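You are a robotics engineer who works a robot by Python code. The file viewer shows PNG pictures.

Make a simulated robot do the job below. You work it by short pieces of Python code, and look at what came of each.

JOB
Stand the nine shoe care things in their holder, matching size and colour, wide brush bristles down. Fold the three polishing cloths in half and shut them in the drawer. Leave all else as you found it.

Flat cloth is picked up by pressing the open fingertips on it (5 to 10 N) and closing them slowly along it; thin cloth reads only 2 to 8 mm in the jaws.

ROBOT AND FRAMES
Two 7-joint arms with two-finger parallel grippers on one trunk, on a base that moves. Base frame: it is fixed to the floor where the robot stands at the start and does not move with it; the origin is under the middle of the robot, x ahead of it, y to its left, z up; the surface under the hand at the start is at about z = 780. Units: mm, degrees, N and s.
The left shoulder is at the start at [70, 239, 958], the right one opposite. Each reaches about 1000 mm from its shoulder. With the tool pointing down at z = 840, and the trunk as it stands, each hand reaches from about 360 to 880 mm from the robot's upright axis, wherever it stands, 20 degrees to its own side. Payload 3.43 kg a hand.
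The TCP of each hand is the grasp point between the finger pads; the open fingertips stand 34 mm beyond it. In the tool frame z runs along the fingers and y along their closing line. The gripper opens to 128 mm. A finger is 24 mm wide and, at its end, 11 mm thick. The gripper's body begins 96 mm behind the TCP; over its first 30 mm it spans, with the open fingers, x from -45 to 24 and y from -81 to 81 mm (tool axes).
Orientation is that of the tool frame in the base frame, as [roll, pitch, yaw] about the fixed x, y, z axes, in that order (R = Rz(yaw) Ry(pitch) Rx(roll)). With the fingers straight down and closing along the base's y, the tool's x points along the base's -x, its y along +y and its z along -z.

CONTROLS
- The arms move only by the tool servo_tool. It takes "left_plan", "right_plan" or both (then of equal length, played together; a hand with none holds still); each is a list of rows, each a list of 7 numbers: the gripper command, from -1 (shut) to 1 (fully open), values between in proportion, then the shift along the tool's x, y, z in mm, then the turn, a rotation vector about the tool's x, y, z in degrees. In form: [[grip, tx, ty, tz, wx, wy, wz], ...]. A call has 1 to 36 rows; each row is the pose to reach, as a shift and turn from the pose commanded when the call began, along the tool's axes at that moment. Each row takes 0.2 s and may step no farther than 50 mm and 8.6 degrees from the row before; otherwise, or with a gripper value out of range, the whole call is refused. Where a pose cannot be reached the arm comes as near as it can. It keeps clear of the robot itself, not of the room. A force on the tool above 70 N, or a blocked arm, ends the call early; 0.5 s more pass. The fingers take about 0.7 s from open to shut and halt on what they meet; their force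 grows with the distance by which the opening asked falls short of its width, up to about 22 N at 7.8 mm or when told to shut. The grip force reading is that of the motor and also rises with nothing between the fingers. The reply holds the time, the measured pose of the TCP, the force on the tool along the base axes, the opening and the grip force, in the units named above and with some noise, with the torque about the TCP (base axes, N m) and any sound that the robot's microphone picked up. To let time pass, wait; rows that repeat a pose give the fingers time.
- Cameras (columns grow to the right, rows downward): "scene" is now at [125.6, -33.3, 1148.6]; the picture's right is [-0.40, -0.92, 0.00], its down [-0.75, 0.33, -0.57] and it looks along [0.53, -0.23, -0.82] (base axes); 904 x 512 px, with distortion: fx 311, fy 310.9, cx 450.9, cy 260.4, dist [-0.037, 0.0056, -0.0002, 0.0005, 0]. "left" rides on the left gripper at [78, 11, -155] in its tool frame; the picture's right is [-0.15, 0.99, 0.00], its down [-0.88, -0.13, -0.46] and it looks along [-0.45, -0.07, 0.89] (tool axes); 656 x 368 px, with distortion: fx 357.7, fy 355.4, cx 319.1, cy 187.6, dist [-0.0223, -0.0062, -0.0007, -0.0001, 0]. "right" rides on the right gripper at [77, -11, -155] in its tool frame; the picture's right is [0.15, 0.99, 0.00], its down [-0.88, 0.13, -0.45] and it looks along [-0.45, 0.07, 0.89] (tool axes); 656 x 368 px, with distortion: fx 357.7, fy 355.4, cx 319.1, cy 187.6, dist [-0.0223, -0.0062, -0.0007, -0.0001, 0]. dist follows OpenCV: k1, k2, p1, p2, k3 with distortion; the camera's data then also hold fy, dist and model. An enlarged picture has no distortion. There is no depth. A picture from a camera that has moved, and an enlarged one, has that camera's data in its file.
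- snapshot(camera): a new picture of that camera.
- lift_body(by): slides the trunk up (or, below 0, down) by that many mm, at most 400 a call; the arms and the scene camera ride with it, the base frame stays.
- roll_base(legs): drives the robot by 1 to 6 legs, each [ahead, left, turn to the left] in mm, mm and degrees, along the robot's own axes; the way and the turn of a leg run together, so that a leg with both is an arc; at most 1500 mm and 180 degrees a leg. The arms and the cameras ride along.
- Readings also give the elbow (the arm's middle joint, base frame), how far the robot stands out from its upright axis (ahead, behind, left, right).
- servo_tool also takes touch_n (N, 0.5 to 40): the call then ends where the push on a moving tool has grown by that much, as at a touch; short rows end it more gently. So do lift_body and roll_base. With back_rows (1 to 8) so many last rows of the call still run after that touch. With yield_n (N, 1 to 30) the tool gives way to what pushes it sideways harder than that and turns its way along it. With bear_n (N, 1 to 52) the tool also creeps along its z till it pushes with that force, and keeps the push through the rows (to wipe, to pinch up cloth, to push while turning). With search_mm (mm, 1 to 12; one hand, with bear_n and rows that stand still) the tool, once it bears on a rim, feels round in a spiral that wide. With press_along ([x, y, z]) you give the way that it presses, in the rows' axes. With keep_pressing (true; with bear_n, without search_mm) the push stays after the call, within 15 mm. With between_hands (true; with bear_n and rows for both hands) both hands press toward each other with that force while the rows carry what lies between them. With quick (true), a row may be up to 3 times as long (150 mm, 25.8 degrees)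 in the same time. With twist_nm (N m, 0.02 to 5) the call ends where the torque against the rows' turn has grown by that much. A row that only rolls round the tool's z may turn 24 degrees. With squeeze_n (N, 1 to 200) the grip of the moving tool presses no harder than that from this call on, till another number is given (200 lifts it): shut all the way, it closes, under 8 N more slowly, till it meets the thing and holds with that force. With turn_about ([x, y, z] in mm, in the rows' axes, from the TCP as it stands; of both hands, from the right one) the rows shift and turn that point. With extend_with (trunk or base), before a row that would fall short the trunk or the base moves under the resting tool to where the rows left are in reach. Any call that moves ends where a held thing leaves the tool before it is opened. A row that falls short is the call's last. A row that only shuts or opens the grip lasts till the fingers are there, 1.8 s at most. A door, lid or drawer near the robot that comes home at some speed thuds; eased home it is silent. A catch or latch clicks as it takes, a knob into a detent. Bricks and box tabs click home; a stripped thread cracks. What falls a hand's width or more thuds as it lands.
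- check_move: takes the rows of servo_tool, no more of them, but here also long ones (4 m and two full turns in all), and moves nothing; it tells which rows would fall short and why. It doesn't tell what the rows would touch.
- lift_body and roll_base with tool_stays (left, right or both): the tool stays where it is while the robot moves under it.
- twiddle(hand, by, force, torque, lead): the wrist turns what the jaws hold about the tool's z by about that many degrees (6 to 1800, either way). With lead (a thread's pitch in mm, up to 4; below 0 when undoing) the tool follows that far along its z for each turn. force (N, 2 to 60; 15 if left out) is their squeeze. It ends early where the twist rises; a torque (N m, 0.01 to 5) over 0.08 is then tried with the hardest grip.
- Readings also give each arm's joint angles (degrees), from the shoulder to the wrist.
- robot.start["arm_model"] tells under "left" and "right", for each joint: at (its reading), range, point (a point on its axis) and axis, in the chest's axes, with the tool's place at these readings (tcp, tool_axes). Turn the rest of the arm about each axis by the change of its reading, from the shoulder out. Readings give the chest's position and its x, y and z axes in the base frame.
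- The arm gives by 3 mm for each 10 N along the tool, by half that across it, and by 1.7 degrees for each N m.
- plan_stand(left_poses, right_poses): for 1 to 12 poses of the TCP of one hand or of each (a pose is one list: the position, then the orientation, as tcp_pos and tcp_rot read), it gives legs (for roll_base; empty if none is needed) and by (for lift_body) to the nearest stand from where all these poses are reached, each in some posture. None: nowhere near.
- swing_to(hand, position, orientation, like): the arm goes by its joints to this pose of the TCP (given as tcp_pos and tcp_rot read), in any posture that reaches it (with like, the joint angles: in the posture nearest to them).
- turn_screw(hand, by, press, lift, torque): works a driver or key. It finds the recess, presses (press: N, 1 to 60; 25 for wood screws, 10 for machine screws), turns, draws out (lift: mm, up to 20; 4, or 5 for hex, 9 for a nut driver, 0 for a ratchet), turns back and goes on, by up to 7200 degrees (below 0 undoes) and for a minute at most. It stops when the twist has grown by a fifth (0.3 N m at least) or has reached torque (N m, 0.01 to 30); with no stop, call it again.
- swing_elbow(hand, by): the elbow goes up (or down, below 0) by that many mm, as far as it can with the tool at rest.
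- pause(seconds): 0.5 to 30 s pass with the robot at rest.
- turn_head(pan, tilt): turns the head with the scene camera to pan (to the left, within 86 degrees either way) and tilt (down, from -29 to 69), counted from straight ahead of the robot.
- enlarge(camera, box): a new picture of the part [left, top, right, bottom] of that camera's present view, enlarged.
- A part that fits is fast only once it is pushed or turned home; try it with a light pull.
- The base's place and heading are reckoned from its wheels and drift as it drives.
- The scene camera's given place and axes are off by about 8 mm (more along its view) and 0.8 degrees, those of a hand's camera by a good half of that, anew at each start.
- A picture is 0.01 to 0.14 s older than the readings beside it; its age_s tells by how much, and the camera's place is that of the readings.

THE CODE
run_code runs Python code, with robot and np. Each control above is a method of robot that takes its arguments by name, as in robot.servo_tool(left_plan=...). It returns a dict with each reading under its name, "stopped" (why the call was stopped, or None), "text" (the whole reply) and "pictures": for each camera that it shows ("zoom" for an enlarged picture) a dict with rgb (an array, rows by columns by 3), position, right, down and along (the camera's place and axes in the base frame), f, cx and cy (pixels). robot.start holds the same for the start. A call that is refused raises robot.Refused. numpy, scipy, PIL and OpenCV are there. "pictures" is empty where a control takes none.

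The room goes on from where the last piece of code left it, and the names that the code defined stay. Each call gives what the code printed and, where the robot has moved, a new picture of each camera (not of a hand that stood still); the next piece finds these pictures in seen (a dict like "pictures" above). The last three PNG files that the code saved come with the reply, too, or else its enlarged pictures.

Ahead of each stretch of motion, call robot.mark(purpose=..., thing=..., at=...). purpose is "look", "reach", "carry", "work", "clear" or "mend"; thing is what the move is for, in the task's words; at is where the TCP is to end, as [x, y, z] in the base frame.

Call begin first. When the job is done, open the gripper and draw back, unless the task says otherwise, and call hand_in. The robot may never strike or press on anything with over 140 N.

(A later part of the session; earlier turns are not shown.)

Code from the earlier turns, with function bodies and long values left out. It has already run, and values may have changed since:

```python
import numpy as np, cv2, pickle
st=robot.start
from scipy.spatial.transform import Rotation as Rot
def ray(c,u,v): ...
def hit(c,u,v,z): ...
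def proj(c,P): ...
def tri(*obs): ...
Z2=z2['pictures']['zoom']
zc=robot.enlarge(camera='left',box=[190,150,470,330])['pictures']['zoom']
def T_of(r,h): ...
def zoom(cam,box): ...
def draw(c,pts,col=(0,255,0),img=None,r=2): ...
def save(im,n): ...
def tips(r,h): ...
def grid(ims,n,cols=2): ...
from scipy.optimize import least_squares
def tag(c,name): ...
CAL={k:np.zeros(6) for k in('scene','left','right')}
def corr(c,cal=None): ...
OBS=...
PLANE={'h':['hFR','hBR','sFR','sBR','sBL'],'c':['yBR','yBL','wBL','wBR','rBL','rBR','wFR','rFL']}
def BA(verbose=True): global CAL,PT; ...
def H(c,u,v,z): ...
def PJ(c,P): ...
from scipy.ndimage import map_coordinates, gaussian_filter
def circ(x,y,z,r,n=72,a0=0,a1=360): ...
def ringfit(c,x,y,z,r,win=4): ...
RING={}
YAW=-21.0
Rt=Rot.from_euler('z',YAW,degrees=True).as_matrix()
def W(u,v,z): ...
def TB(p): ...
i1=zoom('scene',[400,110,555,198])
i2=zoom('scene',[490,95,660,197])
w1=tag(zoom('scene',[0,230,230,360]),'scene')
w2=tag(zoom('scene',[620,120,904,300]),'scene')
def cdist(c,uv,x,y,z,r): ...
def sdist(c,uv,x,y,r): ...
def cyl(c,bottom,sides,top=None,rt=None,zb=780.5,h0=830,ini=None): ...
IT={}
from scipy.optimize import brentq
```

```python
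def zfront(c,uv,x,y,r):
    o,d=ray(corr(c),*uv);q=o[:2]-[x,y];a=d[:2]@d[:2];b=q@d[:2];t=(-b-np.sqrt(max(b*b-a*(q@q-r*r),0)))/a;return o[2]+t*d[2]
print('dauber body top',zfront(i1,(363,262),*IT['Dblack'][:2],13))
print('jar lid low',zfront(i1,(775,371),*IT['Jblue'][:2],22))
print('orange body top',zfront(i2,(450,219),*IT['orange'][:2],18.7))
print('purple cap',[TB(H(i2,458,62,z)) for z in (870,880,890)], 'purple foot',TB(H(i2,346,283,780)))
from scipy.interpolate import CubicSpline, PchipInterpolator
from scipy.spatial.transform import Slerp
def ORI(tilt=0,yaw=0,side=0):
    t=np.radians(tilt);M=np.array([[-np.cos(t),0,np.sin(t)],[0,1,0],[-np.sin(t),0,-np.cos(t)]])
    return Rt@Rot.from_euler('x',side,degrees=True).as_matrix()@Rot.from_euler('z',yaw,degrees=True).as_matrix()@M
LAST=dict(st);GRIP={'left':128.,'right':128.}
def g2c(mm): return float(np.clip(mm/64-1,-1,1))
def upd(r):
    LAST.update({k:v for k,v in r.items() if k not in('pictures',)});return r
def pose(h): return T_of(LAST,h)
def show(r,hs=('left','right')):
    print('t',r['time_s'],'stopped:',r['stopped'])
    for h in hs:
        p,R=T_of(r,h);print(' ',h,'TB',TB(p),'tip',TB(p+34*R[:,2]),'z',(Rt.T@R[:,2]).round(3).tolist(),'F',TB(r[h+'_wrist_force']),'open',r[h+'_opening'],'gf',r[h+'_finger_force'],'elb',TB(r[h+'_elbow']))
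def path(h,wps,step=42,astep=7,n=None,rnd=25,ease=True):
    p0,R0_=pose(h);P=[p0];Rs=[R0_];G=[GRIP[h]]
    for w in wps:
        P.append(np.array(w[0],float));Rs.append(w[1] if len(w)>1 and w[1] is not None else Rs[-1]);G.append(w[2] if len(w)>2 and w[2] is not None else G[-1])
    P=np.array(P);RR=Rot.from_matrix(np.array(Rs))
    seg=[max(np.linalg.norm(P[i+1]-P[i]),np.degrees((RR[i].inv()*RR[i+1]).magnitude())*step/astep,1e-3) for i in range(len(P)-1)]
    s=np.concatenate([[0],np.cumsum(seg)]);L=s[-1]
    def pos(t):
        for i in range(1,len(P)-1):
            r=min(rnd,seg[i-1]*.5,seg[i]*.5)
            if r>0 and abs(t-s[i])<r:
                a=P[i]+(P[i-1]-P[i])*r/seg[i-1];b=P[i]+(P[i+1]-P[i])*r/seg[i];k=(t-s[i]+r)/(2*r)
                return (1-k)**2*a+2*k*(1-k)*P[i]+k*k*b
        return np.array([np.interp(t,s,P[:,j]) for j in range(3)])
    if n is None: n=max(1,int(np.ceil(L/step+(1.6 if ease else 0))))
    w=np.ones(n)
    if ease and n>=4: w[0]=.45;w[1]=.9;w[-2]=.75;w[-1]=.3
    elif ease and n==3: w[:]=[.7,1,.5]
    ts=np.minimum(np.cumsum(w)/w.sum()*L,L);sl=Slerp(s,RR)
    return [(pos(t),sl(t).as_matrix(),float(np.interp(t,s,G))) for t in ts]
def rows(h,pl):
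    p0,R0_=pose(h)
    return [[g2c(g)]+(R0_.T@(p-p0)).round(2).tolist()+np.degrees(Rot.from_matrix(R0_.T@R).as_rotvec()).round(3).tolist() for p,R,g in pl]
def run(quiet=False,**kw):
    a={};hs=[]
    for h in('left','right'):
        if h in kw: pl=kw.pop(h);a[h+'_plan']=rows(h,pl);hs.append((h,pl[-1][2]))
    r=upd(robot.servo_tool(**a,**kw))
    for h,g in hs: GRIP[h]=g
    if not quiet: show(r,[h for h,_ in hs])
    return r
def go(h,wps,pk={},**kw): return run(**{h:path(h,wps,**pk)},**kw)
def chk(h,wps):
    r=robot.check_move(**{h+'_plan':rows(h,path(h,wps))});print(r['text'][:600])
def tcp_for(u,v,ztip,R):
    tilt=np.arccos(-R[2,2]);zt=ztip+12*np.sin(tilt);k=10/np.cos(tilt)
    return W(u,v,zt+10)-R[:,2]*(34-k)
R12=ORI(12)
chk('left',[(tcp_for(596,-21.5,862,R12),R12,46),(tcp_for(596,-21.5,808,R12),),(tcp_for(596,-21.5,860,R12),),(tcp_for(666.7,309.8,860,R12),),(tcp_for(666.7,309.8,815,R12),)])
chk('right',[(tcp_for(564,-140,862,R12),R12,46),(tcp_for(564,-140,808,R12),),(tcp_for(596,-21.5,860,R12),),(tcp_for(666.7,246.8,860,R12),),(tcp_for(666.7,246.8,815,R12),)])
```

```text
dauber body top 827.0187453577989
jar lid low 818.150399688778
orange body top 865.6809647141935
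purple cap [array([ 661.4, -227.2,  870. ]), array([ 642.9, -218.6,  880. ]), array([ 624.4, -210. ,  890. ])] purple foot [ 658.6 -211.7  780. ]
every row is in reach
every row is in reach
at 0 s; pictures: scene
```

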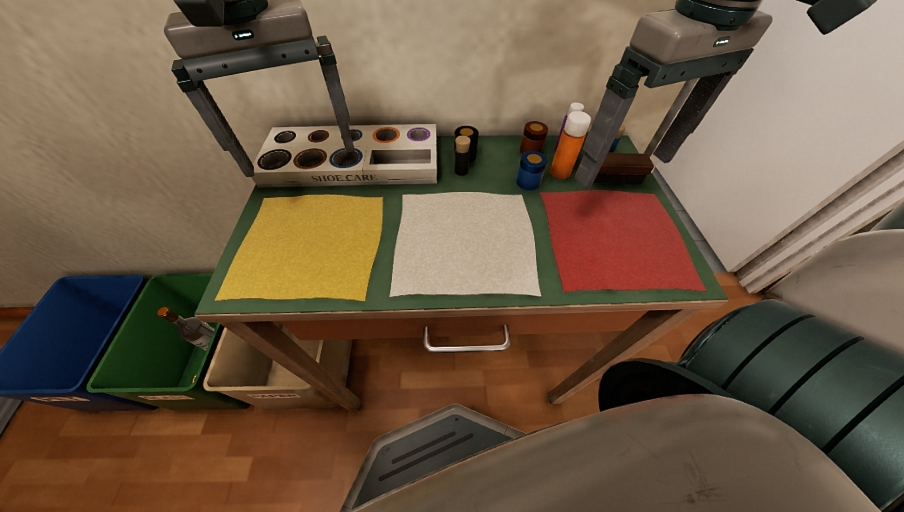

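```python
robot.mark(purpose='reach',thing='black dauber brush',at=tcp_for(596.1,-21.5,806,R12).tolist())
r=go('left',[(tcp_for(590,0,874,R12),R12,46),(tcp_for(596.1,-21.5,852,R12),R12,44)])
A1=r;print(r['pictures'].keys())
L1=tag(robot.snapshot(camera='left')['pictures']['left'],'left')
L1z=tag(zoom('left',[200,60,440,300]),'left')
def cylpts(x,y,r,z0,z1): return np.vstack([circ(x,y,z0,r,24),circ(x,y,z1,r,24)])
im=draw(corr(L1z),cylpts(*IT['Dblack'][:3],780,846.4),r=1);im=draw(corr(L1z),cylpts(*W(642.6,-31.2,0)[:2],22,780,831.8),img=im,r=1);save(im,'a.png')
```

```text
t 2.8 stopped: None
  left TB [589.9 -21.  888.3] tip [597. -21. 855.] z [0.208, -0.001, -0.978] F [-0.1  0.5  0.1] open 45.1 gf 0.0 elb [ 384.7  281.5 1096. ]
dict_keys([])
at 3 s; pictures: scene, left, a.png
```

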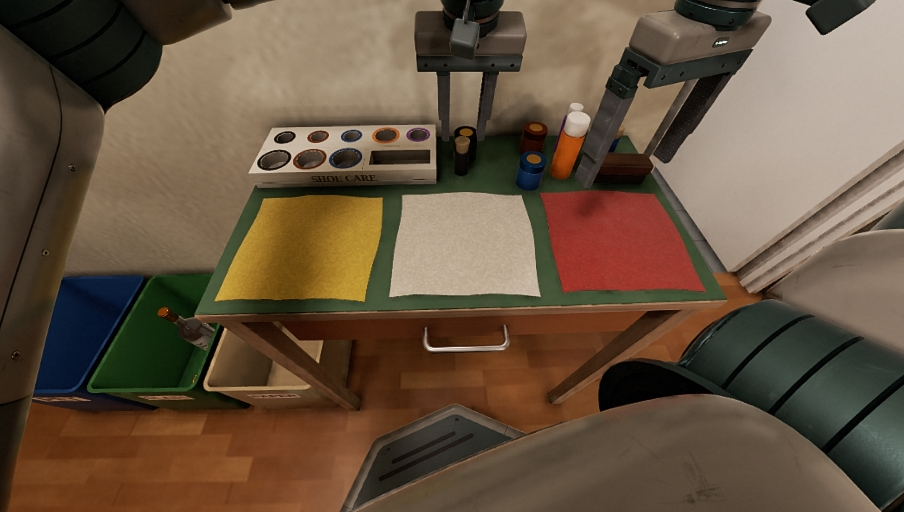

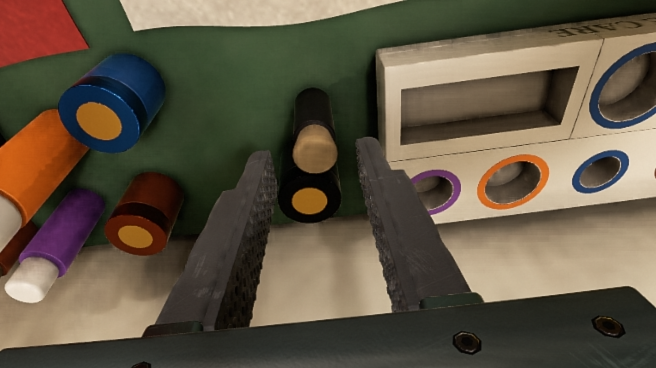

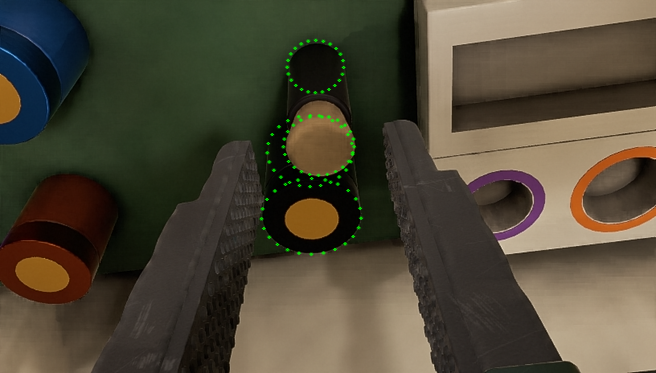

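```python
L1a=tag(zoom('left',[0,150,200,320]),'left');L1b=tag(zoom('left',[365,20,656,230]),'left');L1c=tag(zoom('left',[40,10,240,165]),'left')
save(L1a['rgb'],'a.png');save(L1b['rgb'],'b.png');save(L1c['rgb'],'c.png')
for n in ('orange','purple','Dblue'):
    o,k=ringfit(L1b,*RING[n][:2],813,RING[n][2],3);print(n,TB([o[0],o[1],813]),o[2],k)
```

```text
orange [666.9 118.2 813. ] 26.08230550662747 72
purple [666.9  57.3 813. ] 22.584465140531886 44
Dblue [667.2 183.2 813. ] 20.112997402753535 72
at 3 s; pictures: a.png, b.png, c.png
```

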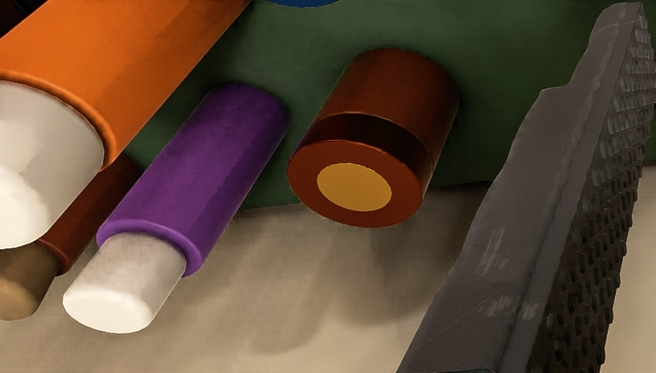

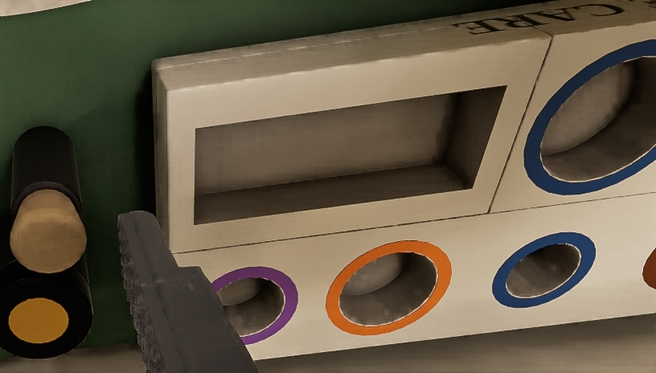

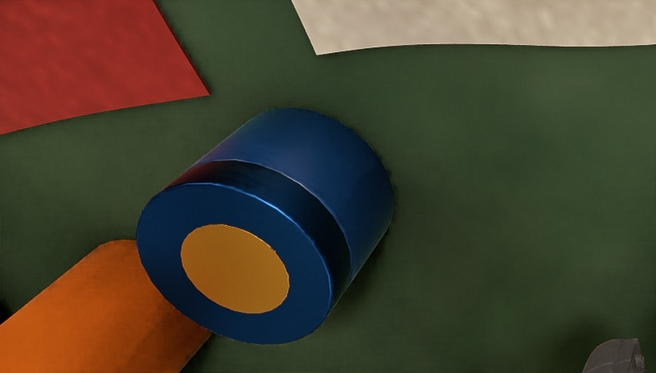

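```python
OBS['sFR'].append((L1b,195,128));OBS['sBR'].append((L1b,193,225));OBS['sBL'].append((L1b,472,188))
OBS['sFL']=[(L1b,507,85),(Z2,474,295)];PLANE['h'].append('sFL')
OBS['wBR'].append((L1c,317,55));OBS['rBL'].append((L1c,210,95));OBS['jblue'].append((L1c,235,268.5))
OBS['jbrown']=[(L1a,354.5,187),(i1,792,102)];OBS['jblack']=[(L1b,38,320),(i1,388,131)]
OBS['pcap']=[(L1a,107,308),(i2,458,61)]
BA(False)
for k in CAL: print(k,np.round(CAL[k],2).tolist())
for n in ('sFR','sBR','sBL','sFL','jblue','jbrown','jblack','pcap','wBR','rBL'): print(n,TB(PT[n]))
IT['Dblack']=cyl(i1,[(360,386),(335,380),(385,380)],[(319,350),(320,260),(406,260),(400,345)],[(367,152),(324,180),(411,180),(340,158),(395,158)],h0=850)
d=TB([*IT['Dblack'][:2],0])
r=go('left',[(tcp_for(d[0],d[1],806,R12),R12,44)],pk=dict(step=25))
p,R=pose('left');r=run(left=[(p,R,0)],squeeze_n=18)
```

```text
scene [-4.35, -6.89, -3.57, -0.02, 0.06, -0.92]
left [-0.34, -3.3, 8.37, 0.18, 0.57, -0.49]
right [0.55, 2.44, -1.71, -0.35, -0.09, 0.26]
sFR [579.5  34.3 813.1]
sBR [619.8  34.1 813. ]
sBL [619.8 140.6 813. ]
sFL [579.8 140.6 813. ]
jblue [ 565.  -140.1  831. ]
jbrown [ 657.8 -162.2  831. ]
jblack [642.6 -31.  832. ]
pcap [ 657.2 -224.8  872.3]
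wBR [ 531.5 -123.   781. ]
rBL [ 536.9 -155.8  780.5]
[596.5 -21.3 846.4] r 13.0 rt 12.8 res 0.3
t 3.9 stopped: None
  left TB [591.6 -21.1 842.2] tip [598.7 -21.  808.9] z [0.206, 0.003, -0.979] F [-0.6  0.3  0.6] open 45.1 gf 0.0 elb [ 393.1  284.8 1069. ]
t 5.0 stopped: None
  left TB [591.6 -21.  841.8] tip [598.7 -20.8 808.6] z [0.21, 0.005, -0.978] F [-0.9  0.6  0.6] open 24.8 gf 17.4 elb [ 393.1  284.8 1069. ]
at 5 s; pictures: scene, left
```

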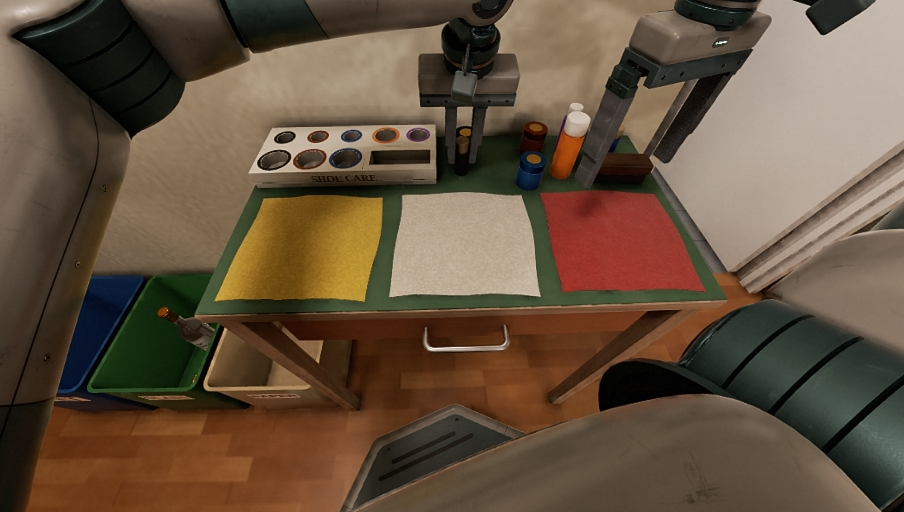

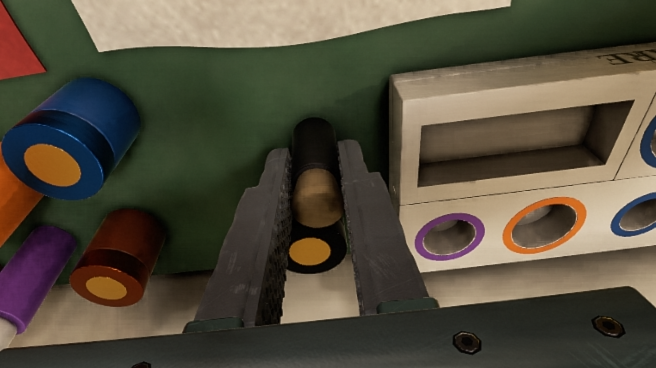

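```python
HOLE=dict(Jblack=(599.7,309.5),Jbrown=(599.7,246.5),Jblue=(599.8,183.5),Dblack=(666.8,309.5),Dbrown=(666.8,246.5),Dblue=(666.9,183.5),orange=(666.9,118.4),purple=(667,57.4),brush=(599.7,87.4))
HELD={}
def took(h,u,v):
    p,R=pose(h);o=R.T@(W(u,v,780)-p);ax=R.T@[0,0,1.]
    c=o+ax*36; o[1]-=c[1]
    HELD[h]=(o,R);print('offset',o)
def at(h,u,v,z): o,R=HELD[h];return W(u,v,z)-R@o
def foot(h): p,R=pose(h);return TB(p+R@HELD[h][0])
took('left',596.5,-21.3)
u,v=HOLE['Dblack']
robot.mark(purpose='carry',thing='black dauber brush',at=at('left',u,v,791).tolist())
r=go('left',[(at('left',596.5,-21,845),),(at('left',u,v,845),),(at('left',u,v,819),HELD['left'][1])]);print(foot('left'))
def look(h,name,rad,ht,box=(210,50,430,270),fn='a.png'):
    c=tag(zoom(h,box),h);p,R=pose(h);f=p+R@HELD[h][0];hu=W(*HOLE[name],813)
    im=draw(corr(c),cylpts(f[0],f[1],rad,f[2],f[2]+ht),r=1);im=draw(corr(c),circ(hu[0],hu[1],813,RING[name][2],36),img=im,r=1,col=(255,0,0))
    save(cv2.resize(im,None,fx=1.5,fy=1.5,interpolation=cv2.INTER_CUBIC),fn)
    try:
        o,k=ringfit(c,hu[0],hu[1],813,RING[name][2],3);print('ring',TB([o[0],o[1],813]),o[2].round(1),k)
    except Exception as e: print('no ring')
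    return c
c=look('left','Dblack',13,66.4,box=(220,90,410,230))
```

```text
offset [ 8.2 -0.1 61.4]
t 7.8 stopped: None
  left TB [662.7 309.2 880.5] tip [669.8 309.4 847.3] z [0.21, 0.005, -0.978] F [-0.5  0.5  0.3] open 24.8 gf 17.3 elb [ 323.4  483.  1063. ]
[667.6 309.3 818.7]
ring [666.5 309.8 813. ] 20.1 53
at 8 s; pictures: scene, left, a.png
```

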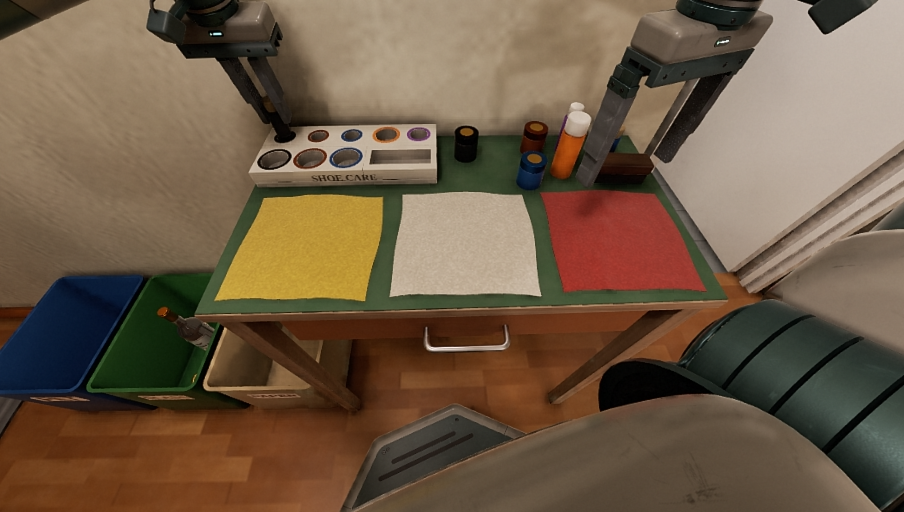

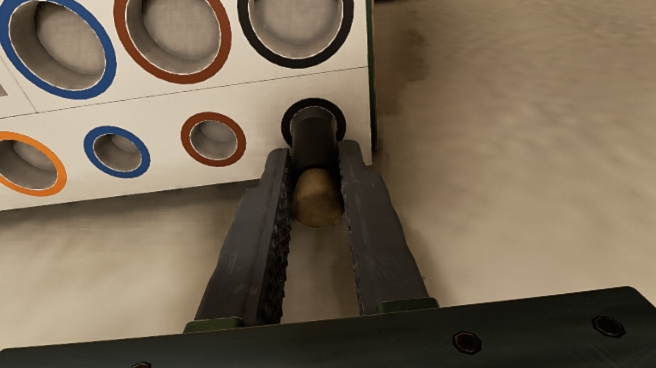

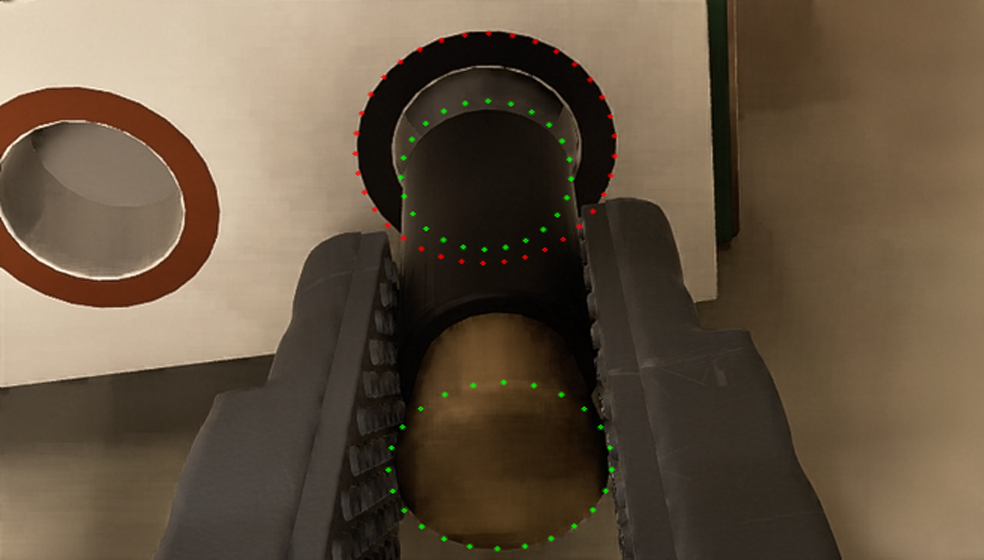

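```python
def insert(h,u,v,zend=789,touch=5):
    f=foot(h)
    pl=[(at(h,u,v,z),HELD[h][1],0) for z in np.concatenate([[f[2]-2],np.linspace(f[2]-6,zend,6)])]
    r=run(**{h:pl},touch_n=touch);print('foot',foot(h));return r
r=insert('left',666.0,309.7)
```

```text
t 10.1 stopped: stopped in row 7 (left hand): the force on the tool changed by as much as was asked; the commanded pose now lies on the row's line, as far along as the tool got
  left TB [661.1 309.8 853.6] tip [668.3 310.  820.4] z [0.211, 0.005, -0.977] F [-0.7  0.8  1.1] open 24.8 gf 17.5 elb [ 324.   489.7 1047. ]
foot [666.1 309.9 791.8]
at 10 s; pictures: scene, left
```

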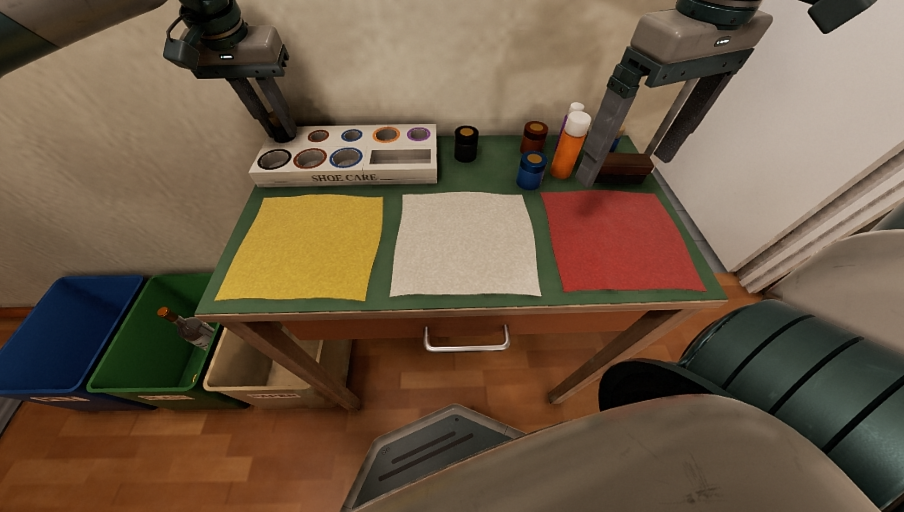

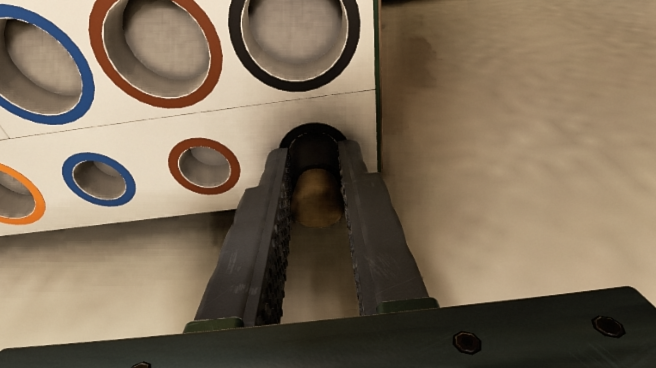

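```python
def release(h,name,op):
    p,R=pose(h);robot.mark(purpose='clear',thing=name,at=p.tolist());return run(quiet=True,**{h:[(p,R,op)]})
release('left','black dauber brush',44)
robot.mark(purpose='reach',thing='black polish jar',at=tcp_for(642.6,-31,806,R12).tolist())
p,R=pose('left')
r=go('left',[(p+[0,0,58],R12,44),(tcp_for(642.6,-31,872,R12),R12,62),(tcp_for(642.6,-31,840,R12),R12,62)],pk=dict(rnd=20))
def disc(c,u,v,z=831.5,r=12):
    cc=corr(c);w=W(u,v,z);img=c['rgb'].astype(float);g=gaussian_filter(np.minimum(img[...,0],img[...,1]*1.5)-img[...,2]*.8,.7);x,y=w[:2];win=5
    for it in range(3):
        pts=[]
        for a in np.radians(np.arange(0,360,6)):
            rr=np.linspace(r-win,r+win,61);P=np.stack([x+rr*np.cos(a),y+rr*np.sin(a),np.full(61,z)],1);q=proj(cc,P)
            d=-np.gradient(map_coordinates(g,[q[:,1],q[:,0]],order=1));k=np.argmax(d)
            if d[k]>1.5 and 0<k<60: pts.append(P[k,:2])
        pts=np.array(pts);s=least_squares(lambda p:np.hypot(*(pts-p[:2]).T)-p[2],[x,y,r],loss='cauchy',f_scale=.3);x,y,r=s.x;win=2.5
    o=TB([x,y,z]);print('disc',o,round(r,2),int((np.abs(s.fun)<.5).sum()));return o
c=tag(zoom('left',[220,90,410,230]),'left');jb=disc(c,642.6,-31)
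```

```text
t 13.7 stopped: None
  left TB [635.7 -31.3 876.6] tip [642.8 -31.2 843.3] z [0.208, 0.001, -0.978] F [-0.7  0.5  0.5] open 61.8 gf 0.0 elb [ 392.2  248.  1078. ]
disc [643.9 -30.8 831.5] 11.95 60
at 14 s; pictures: scene, left, 040_zoom.png
```

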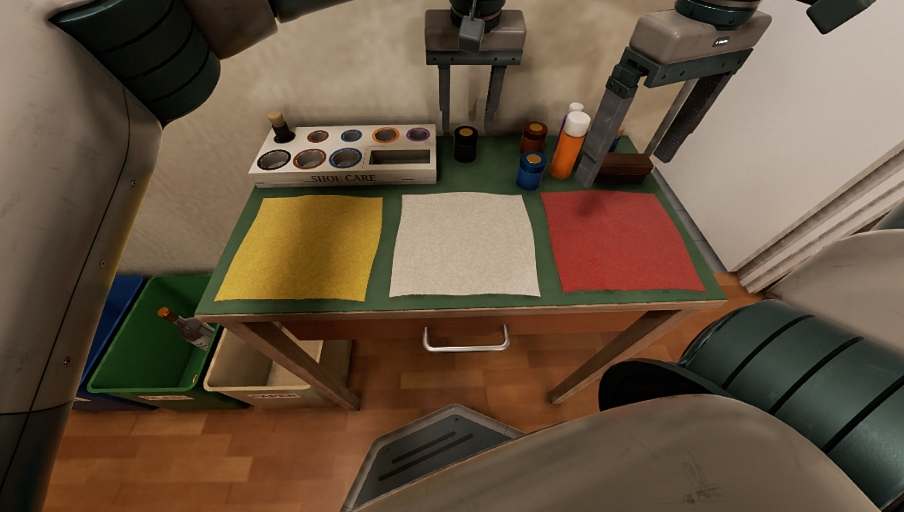

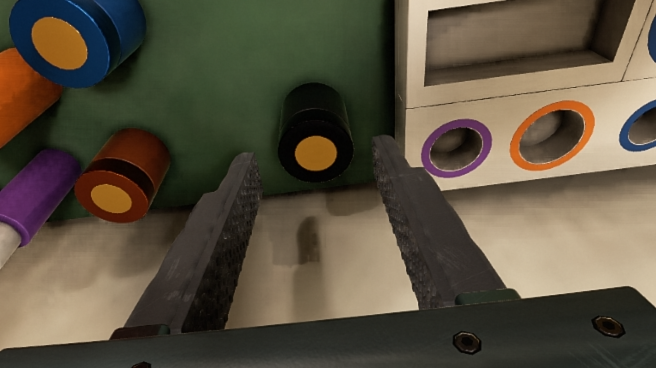

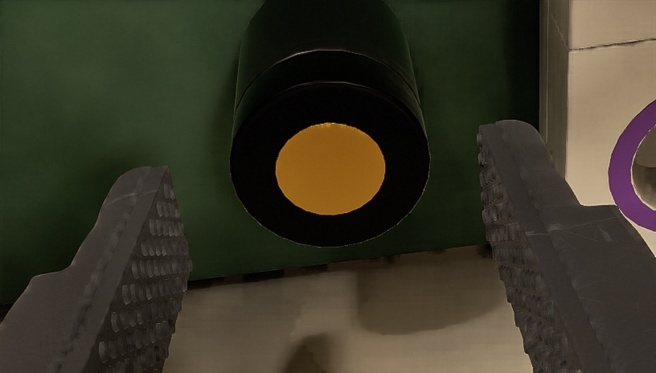

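```python
def grab(h,u,v,ztip=806,R=None,sq=18):
    R=R12 if R is None else R
    pl=path(h,[(tcp_for(u,v,ztip,R),R)],step=25);run(quiet=True,**{h:pl})
    p,Rm=pose(h);r=run(**{h:[(p,Rm,0)]},squeeze_n=sq);took(h,u,v);return r
grab('left',643.6,-30.8)
u,v=HOLE['Jblack']
robot.mark(purpose='carry',thing='black polish jar',at=at('left',u,v,791).tolist())
r=go('left',[(at('left',643,-31,842),),(at('left',u,v,842),),(at('left',u,v,819),HELD['left'][1])],pk=dict(rnd=20));print(foot('left'))
c=look('left','Jblack',22,51.5,box=(220,80,410,230));dd=disc(c,u,v,foot('left')[2]+51.5)
```

```text
t 15.5 stopped: None
  left TB [638.5 -30.5 841.5] tip [645.5 -30.7 808.2] z [0.204, -0.005, -0.979] F [-0.4  0.   0.3] open 42.9 gf 11.8 elb [ 398.   252.4 1056. ]
offset [ 7.6  0.2 61.2]
t 18.4 stopped: None
  left TB [595.4 310.2 880.1] tip [602.4 310.1 846.8] z [0.206, -0.003, -0.979] F [-0.6  0.3 -0.4] open 42.9 gf 17.1 elb [ 287.8  528.2 1064. ]
[600.6 310.1 818.6]
ring [599.5 309.5 813. ] 29.1 45
disc [600.9 310.2 870.1] 11.98 60
at 18 s; pictures: scene, left, a.png
```

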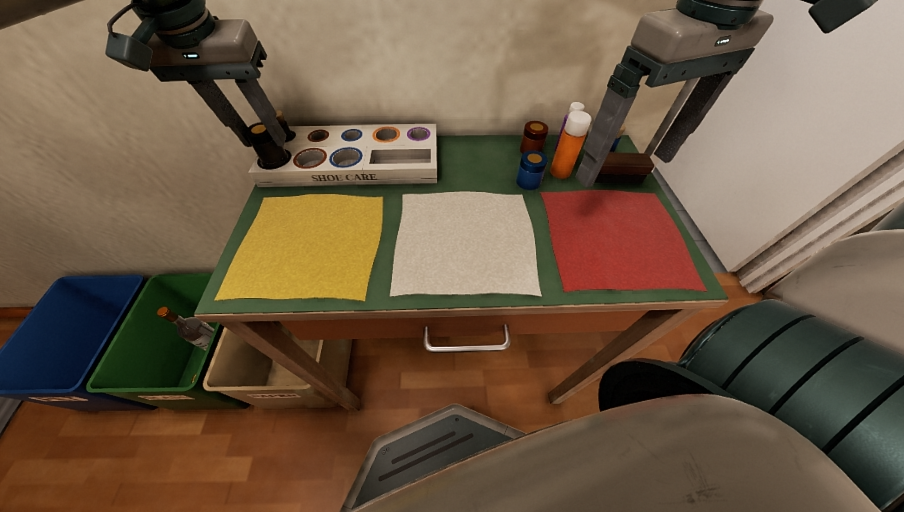

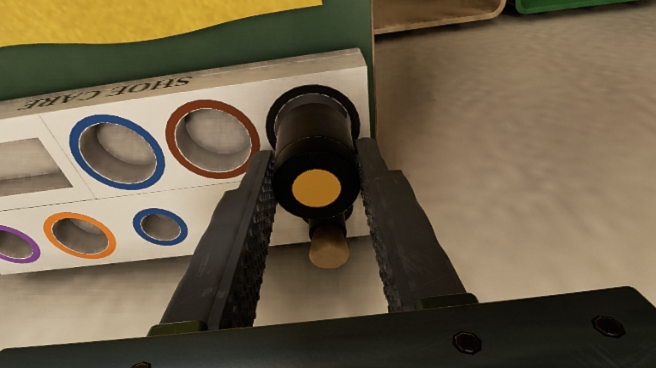

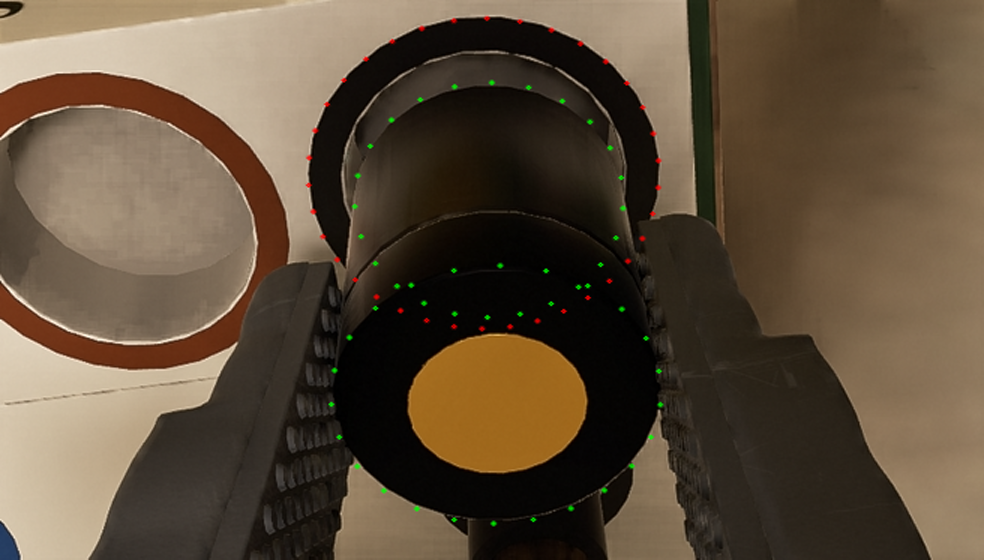

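```python
r=insert('left',599.3,309.4)
assert foot('left')[2]<794
release('left','black polish jar',60)
robot.mark(purpose='reach',thing='blue polish jar',at=tcp_for(565,-140.1,806,R12).tolist())
p,R=pose('left')
wl=[(p+[0,0,45],R12,60),(W(450,420,930),ORI(0),60)]
wr=[(tcp_for(540,-140,878,R12),R12,60),(tcp_for(565,-140.1,868,R12),R12,58),(tcp_for(565,-140.1,840,R12),R12,58)]
n=max(len(path('left',wl)),len(path('right',wr)))
r=run(left=path('left',wl,n=n),right=path('right',wr,n=n,rnd=15))
c=tag(zoom('right',[230,90,420,230]),'right');jb=disc(c,565,-140);R1=tag(robot.snapshot(camera='right')['pictures']['right'],'right');A2=r
```

```text
t 20.1 stopped: None
  left TB [594.5 309.5 853.2] tip [601.5 309.4 819.9] z [0.208, -0.004, -0.978] F [-0.3  0.7  3.2] open 42.9 gf 17.7 elb [ 289.5  532.1 1048. ]
foot [599.7 309.5 791.7]
t 23.5 stopped: None
  left TB [449.7 420.5 929.4] tip [449.6 420.4 895.4] z [-0.002, -0.003, -1.0] F [ 0.2 -0.2  0.2] open 59.9 gf 0.1 elb [ 179.7  608.9 1080. ]
  right TB [ 558.6 -139.2  877.2] tip [ 565.6 -139.2  843.9] z [0.208, -0.001, -0.978] F [ 0.6 -0.6 -0.5] open 57.7 gf 0.1 elb [ 434.1 -469.6 1133. ]
disc [ 565.4 -140.6  831.5] 12.09 60
at 23 s; pictures: scene, right, left, 050_zoom.png
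```

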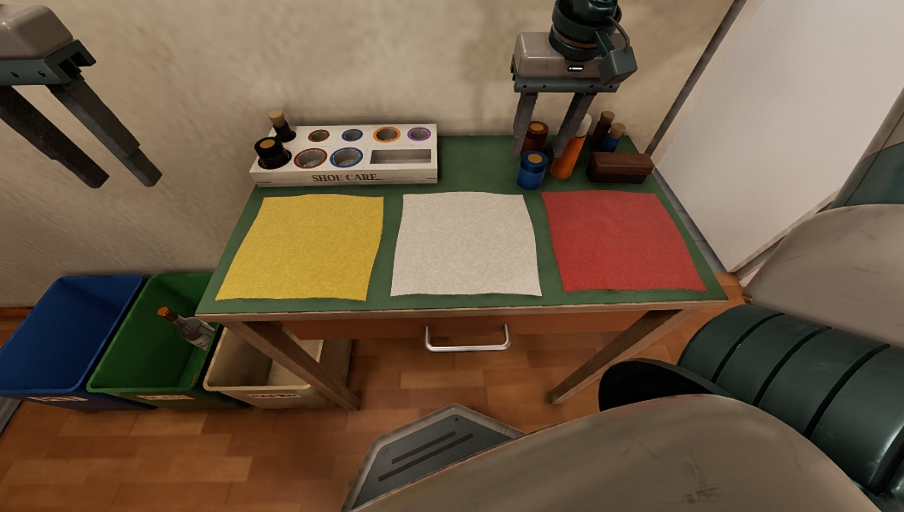

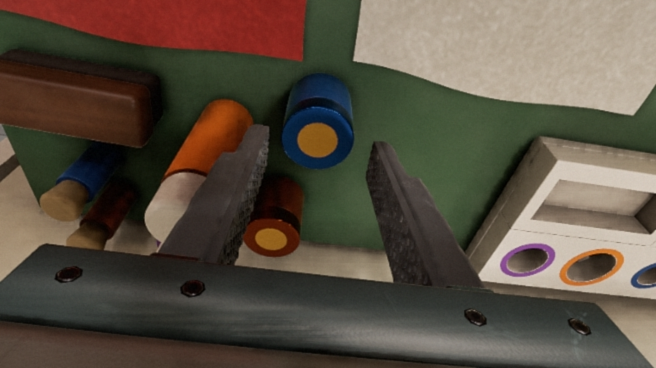

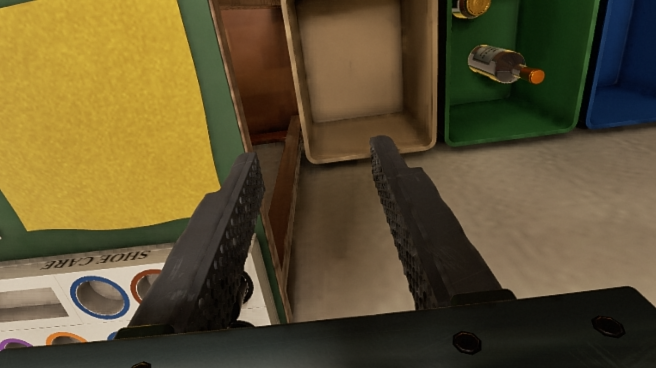

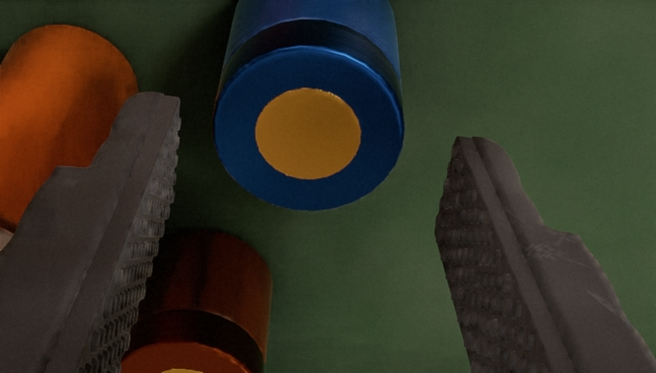

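```python
i3=tag(zoom('scene',[530,98,680,190]),'scene');print(i3['position'],i3['along'])
R1a=tag(zoom('right',[0,30,260,260]),'right');R1b=tag(zoom('right',[470,120,656,300]),'right')
save(i3['rgb'],'a.png');save(cv2.resize(R1a['rgb'],None,fx=1.5,fy=1.5,interpolation=cv2.INTER_CUBIC),'b.png');save(R1b['rgb'],'c.png')
for n in ('orange','purple'):
    o,k=ringfit(R1b,*RING[n][:2],813,RING[n][2],3);print(n,TB([o[0],o[1],813]),o[2],k)
```

```text
[ 125.9  -32.  1148.1] [ 0.5 -0.2 -0.8]
orange [668.6 119.1 813. ] 26.438945505755314 71
purple [668.6  57.8 813. ] 22.8371380419822 70
at 23 s; pictures: a.png, b.png, c.png
```

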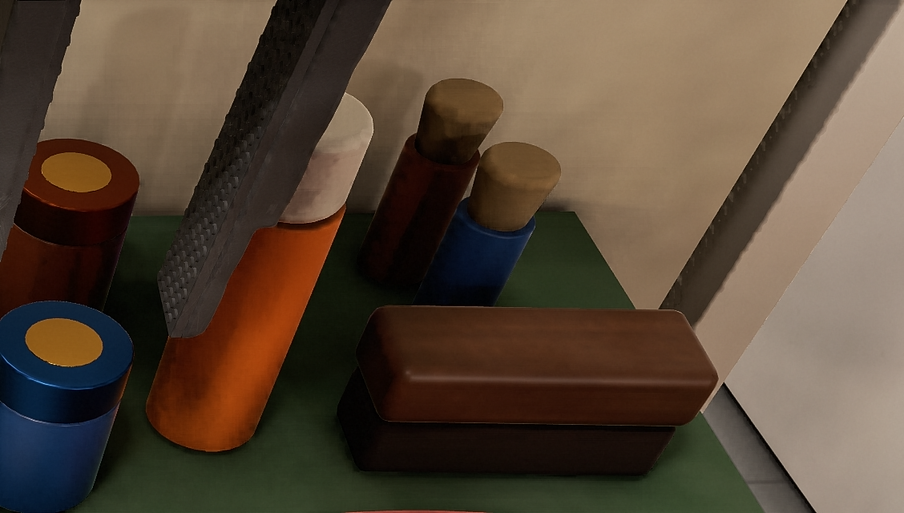

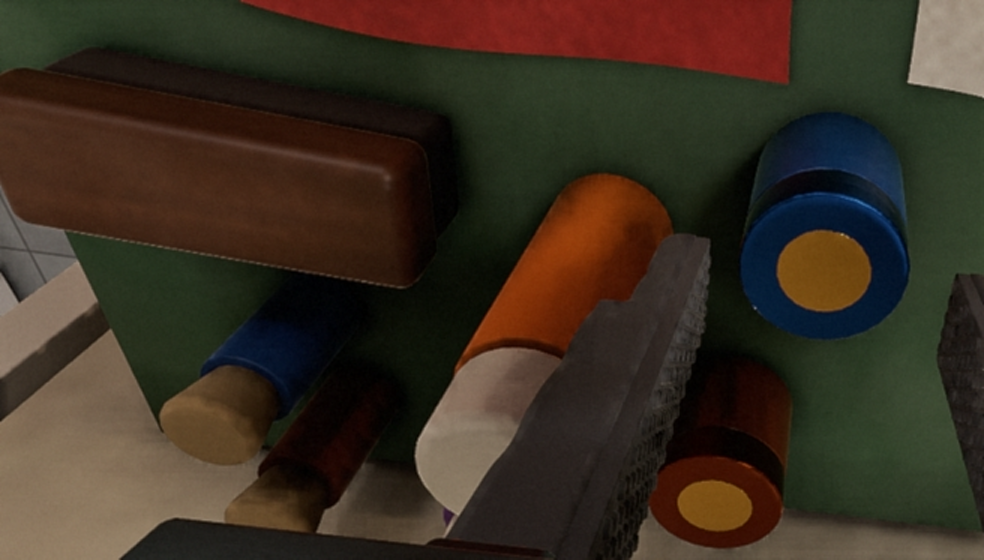

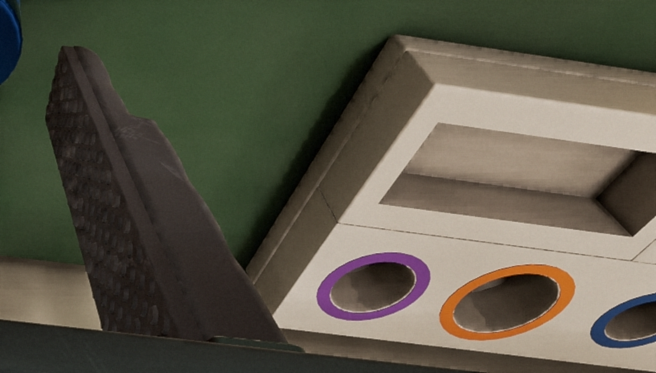

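```python
OBS['sFR'].append((R1b,438,123));OBS['sBR'].append((R1b,380,203));OBS['sBL'].append((R1b,633,236))
OBS['wBR'].append((R1a,908/1.5,83/1.5));OBS['rBL'].append((R1a,790/1.5,85/1.5));OBS['jblue']+=[(R1a,824/1.5,271/1.5),(c,308,133.5)];OBS['jbrown'].append((R1a,715/1.5,505/1.5))
BA(False)
for k in CAL: print(k,np.round(CAL[k],2).tolist())
for n in ('sFR','sBR','sBL','sFL','jblue','jbrown'): print(n,TB(PT[n]))
jb=disc(c,565,-140)
print('Dblue',tri((corr(i3),520,165),(corr(R1a),212/1.5,432/1.5))[0]@Rt,'Dbrown',TB(H(i3,464,98,846)))
grab('right',jb[0],jb[1])
u,v=HOLE['Jblue']
robot.mark(purpose='carry',thing='blue polish jar',at=at('right',u,v,791).tolist())
r=go('right',[(at('right',563,-138,840),),(at('right',u,v,840),),(at('right',u,v,819),HELD['right'][1])],pk=dict(rnd=20));print(foot('right'))
c=look('right','Jblue',22,51.5,box=(225,70,415,220));dd=disc(c,u,v,foot('right')[2]+51.5)
```

```text
scene [-4.25, -5.93, -3.6, 0.11, 0.05, -0.9]
left [-0.35, -3.78, 8.1, -0.01, 0.58, -0.48]
right [1.03, 2.43, -2.09, -0.35, -0.21, 0.2]
sFR [579.9  34.2 813.3]
sBR [619.9  34.2 813.5]
sBL [620.2 140.6 813.2]
sFL [579.9 140.5 813.3]
jblue [ 565.1 -140.3  831.2]
jbrown [ 658.7 -162.8  830.9]
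disc [ 565.3 -140.5  831.5] 12.1 60
Dblue [ 637.3 -304.8  845.5] Dbrown [ 677.3 -298.3  846. ]
t 25.8 stopped: None
  right TB [ 560.2 -140.9  841.5] tip [ 567.4 -141.   808.3] z [0.211, -0.002, -0.977] F [-1.1 -0.8 -1.2] open 43.3 gf 17.4 elb [ 446.  -472.6 1107. ]
offset [ 8.   0.1 61.2]
t 29.3 stopped: None
  right TB [595.7 183.6 882. ] tip [602.8 183.5 848.8] z [0.21, -0.001, -0.978] F [-0.4 -0.6 -1.9] open 43.3 gf 17.2 elb [ 515.7 -149.1 1180. ]
[600.7 183.6 820.5]
ring [601.3 182.  813. ] 29.3 46
disc [600.7 183.7 872. ] 12.13 60
at 29 s; pictures: scene, right, a.png
```

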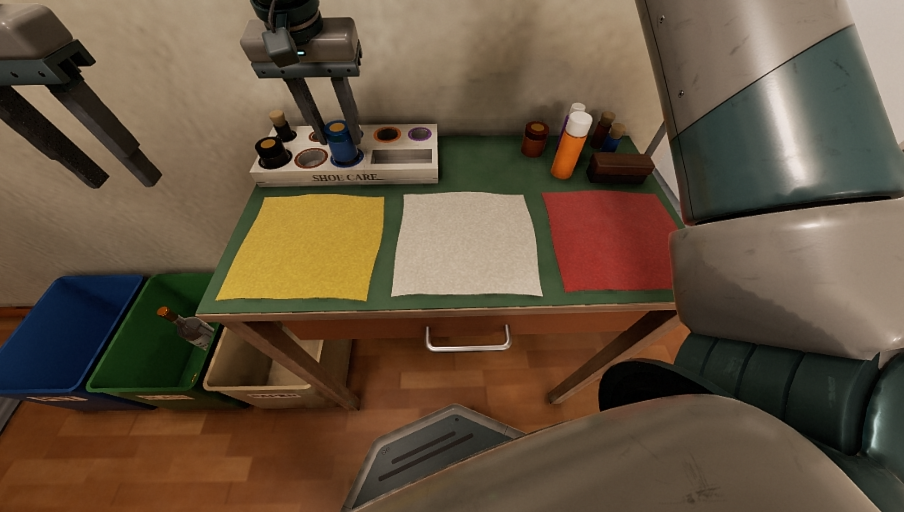

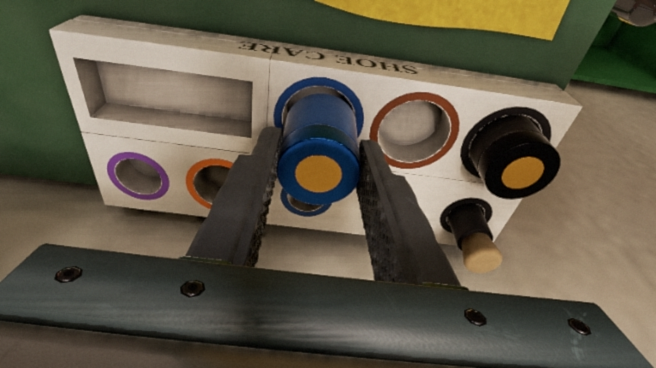

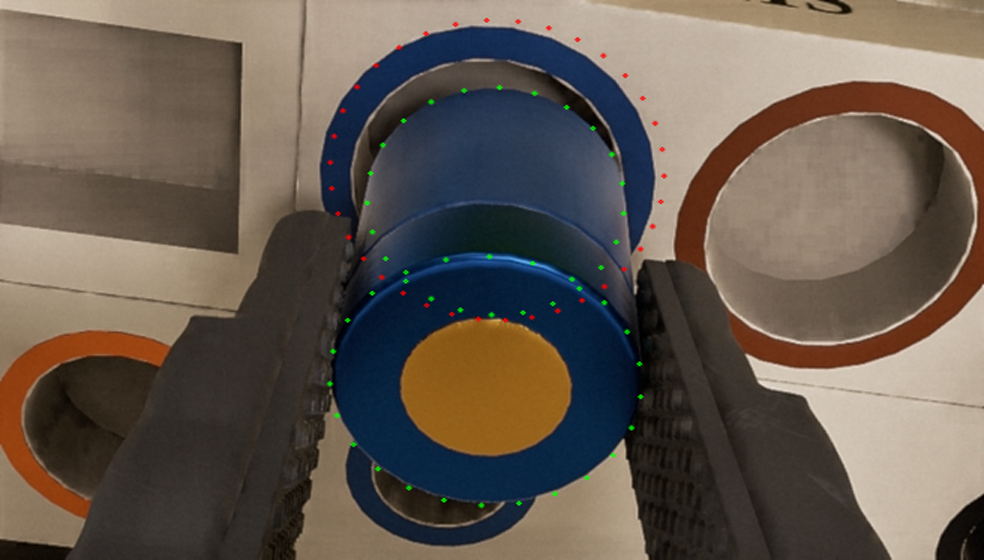

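```python
r=insert('right',600.7,182.1)
assert foot('right')[2]<795
release('right','blue polish jar',58)
robot.mark(purpose='reach',thing='brown polish jar',at=tcp_for(658.5,-162.7,806,R12).tolist())
p,R=pose('right')
r=go('right',[(p+[0,0,42],R12,58),(tcp_for(655,-155,860,R12),R12,57),(tcp_for(658.5,-162.3,839,R12),R12,57)],pk=dict(rnd=18))
c=tag(zoom('right',[200,90,420,250]),'right');jb=disc(c,658.5,-162.7)
```

```text
t 31.5 stopped: stopped in row 7 (right hand): the force on the tool changed by as much as was asked; the commanded pose now lies on the row's line, as far along as the tool got
  right TB [595.7 182.1 854.3] tip [602.8 182.  821.1] z [0.21, -0.003, -0.978] F [ 0.  -0.1 -0.6] open 43.3 gf 17.0 elb [ 522.9 -148.5 1166. ]
foot [600.7 182.  792.8]
t 35.7 stopped: None
  right TB [ 654.5 -162.1  873.5] tip [ 661.5 -161.9  840.2] z [0.208, 0.006, -0.978] F [ 0.3 -0.2 -0.1] open 58.5 gf 0.1 elb [ 451.8 -468.2 1104. ]
disc [ 657.9 -162.6  831.5] 12.09 60
at 36 s; pictures: scene, right, 064_zoom.png
```

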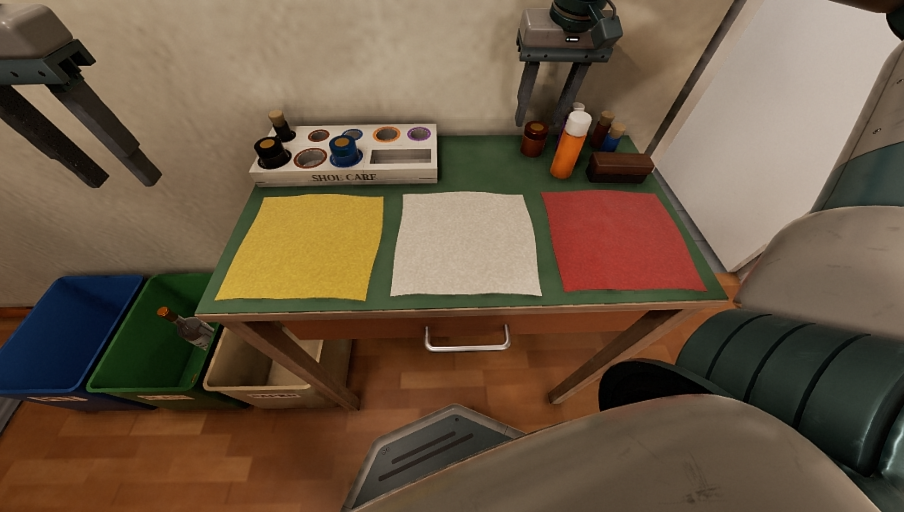

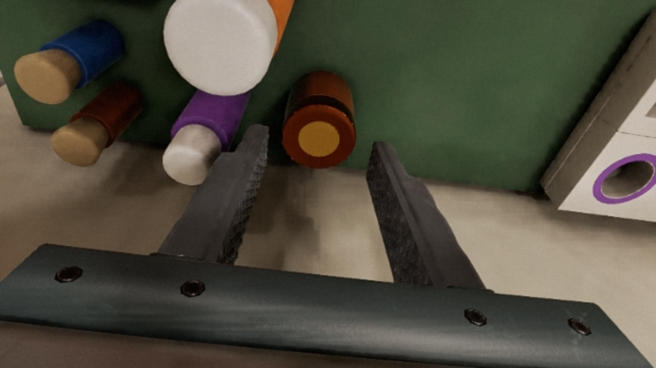

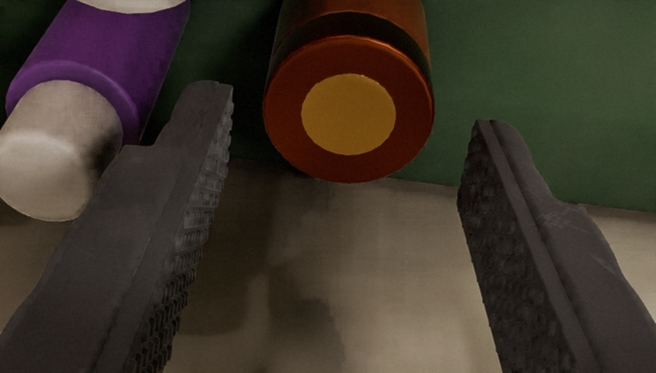

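```python
R2=tag(robot.snapshot(camera='right')['pictures']['right'],'right');R2a=tag(zoom('right',[0,0,300,200]),'right')
save(cv2.resize(R2a['rgb'],None,fx=1.5,fy=1.5,interpolation=cv2.INTER_CUBIC),'b.png')
pl=[(tcp_for(jb[0],jb[1]+.7,z,R12),R12,51) for z in (836,830,817,809,806)]
r=run(right=pl)
p,Rm=pose('right');r=run(right=[(p,Rm,0)],squeeze_n=18);took('right',jb[0],jb[1])
u,v=HOLE['Jbrown'];u+=.8;v-=1.2
robot.mark(purpose='carry',thing='brown polish jar',at=at('right',u,v,791).tolist())
r=go('right',[(at('right',656,-152,835),),(at('right',615,100,864),),(at('right',u,v,864),),(at('right',u,v,819),HELD['right'][1])],pk=dict(rnd=18));print(foot('right'))
c=look('right','Jbrown',22,51.5,box=(225,70,415,220));dd=disc(c,u,v,foot('right')[2]+51.5)
```

```text
t 37.0 stopped: None
  right TB [ 652.7 -161.7  842.3] tip [ 659.7 -161.8  809. ] z [0.206, -0.003, -0.979] F [-0.1 -1.  -0.5] open 51.4 gf 0.2 elb [ 457.2 -468.3 1091. ]
t 37.5 stopped: None
  right TB [ 652.7 -161.8  842.3] tip [ 659.8 -161.9  809. ] z [0.206, -0.003, -0.979] F [-0.1 -0.7  0. ] open 43.3 gf 17.0 elb [ 457.2 -468.3 1091. ]
offset [ 7.8  0.1 62. ]
t 41.5 stopped: None
  right TB [596.2 245.1 881.2] tip [603.3 245.  848. ] z [0.21, -0.003, -0.978] F [ 0.3 -0.3 -1.6] open 43.3 gf 17.3 elb [ 509.   -89.5 1170. ]
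[601.6 245.  818.9]
ring [601.6 245.1 813. ] 29.4 46
disc [601.7 245.3 870.4] 12.13 60
at 42 s; pictures: scene, right, b.png, a.png
```

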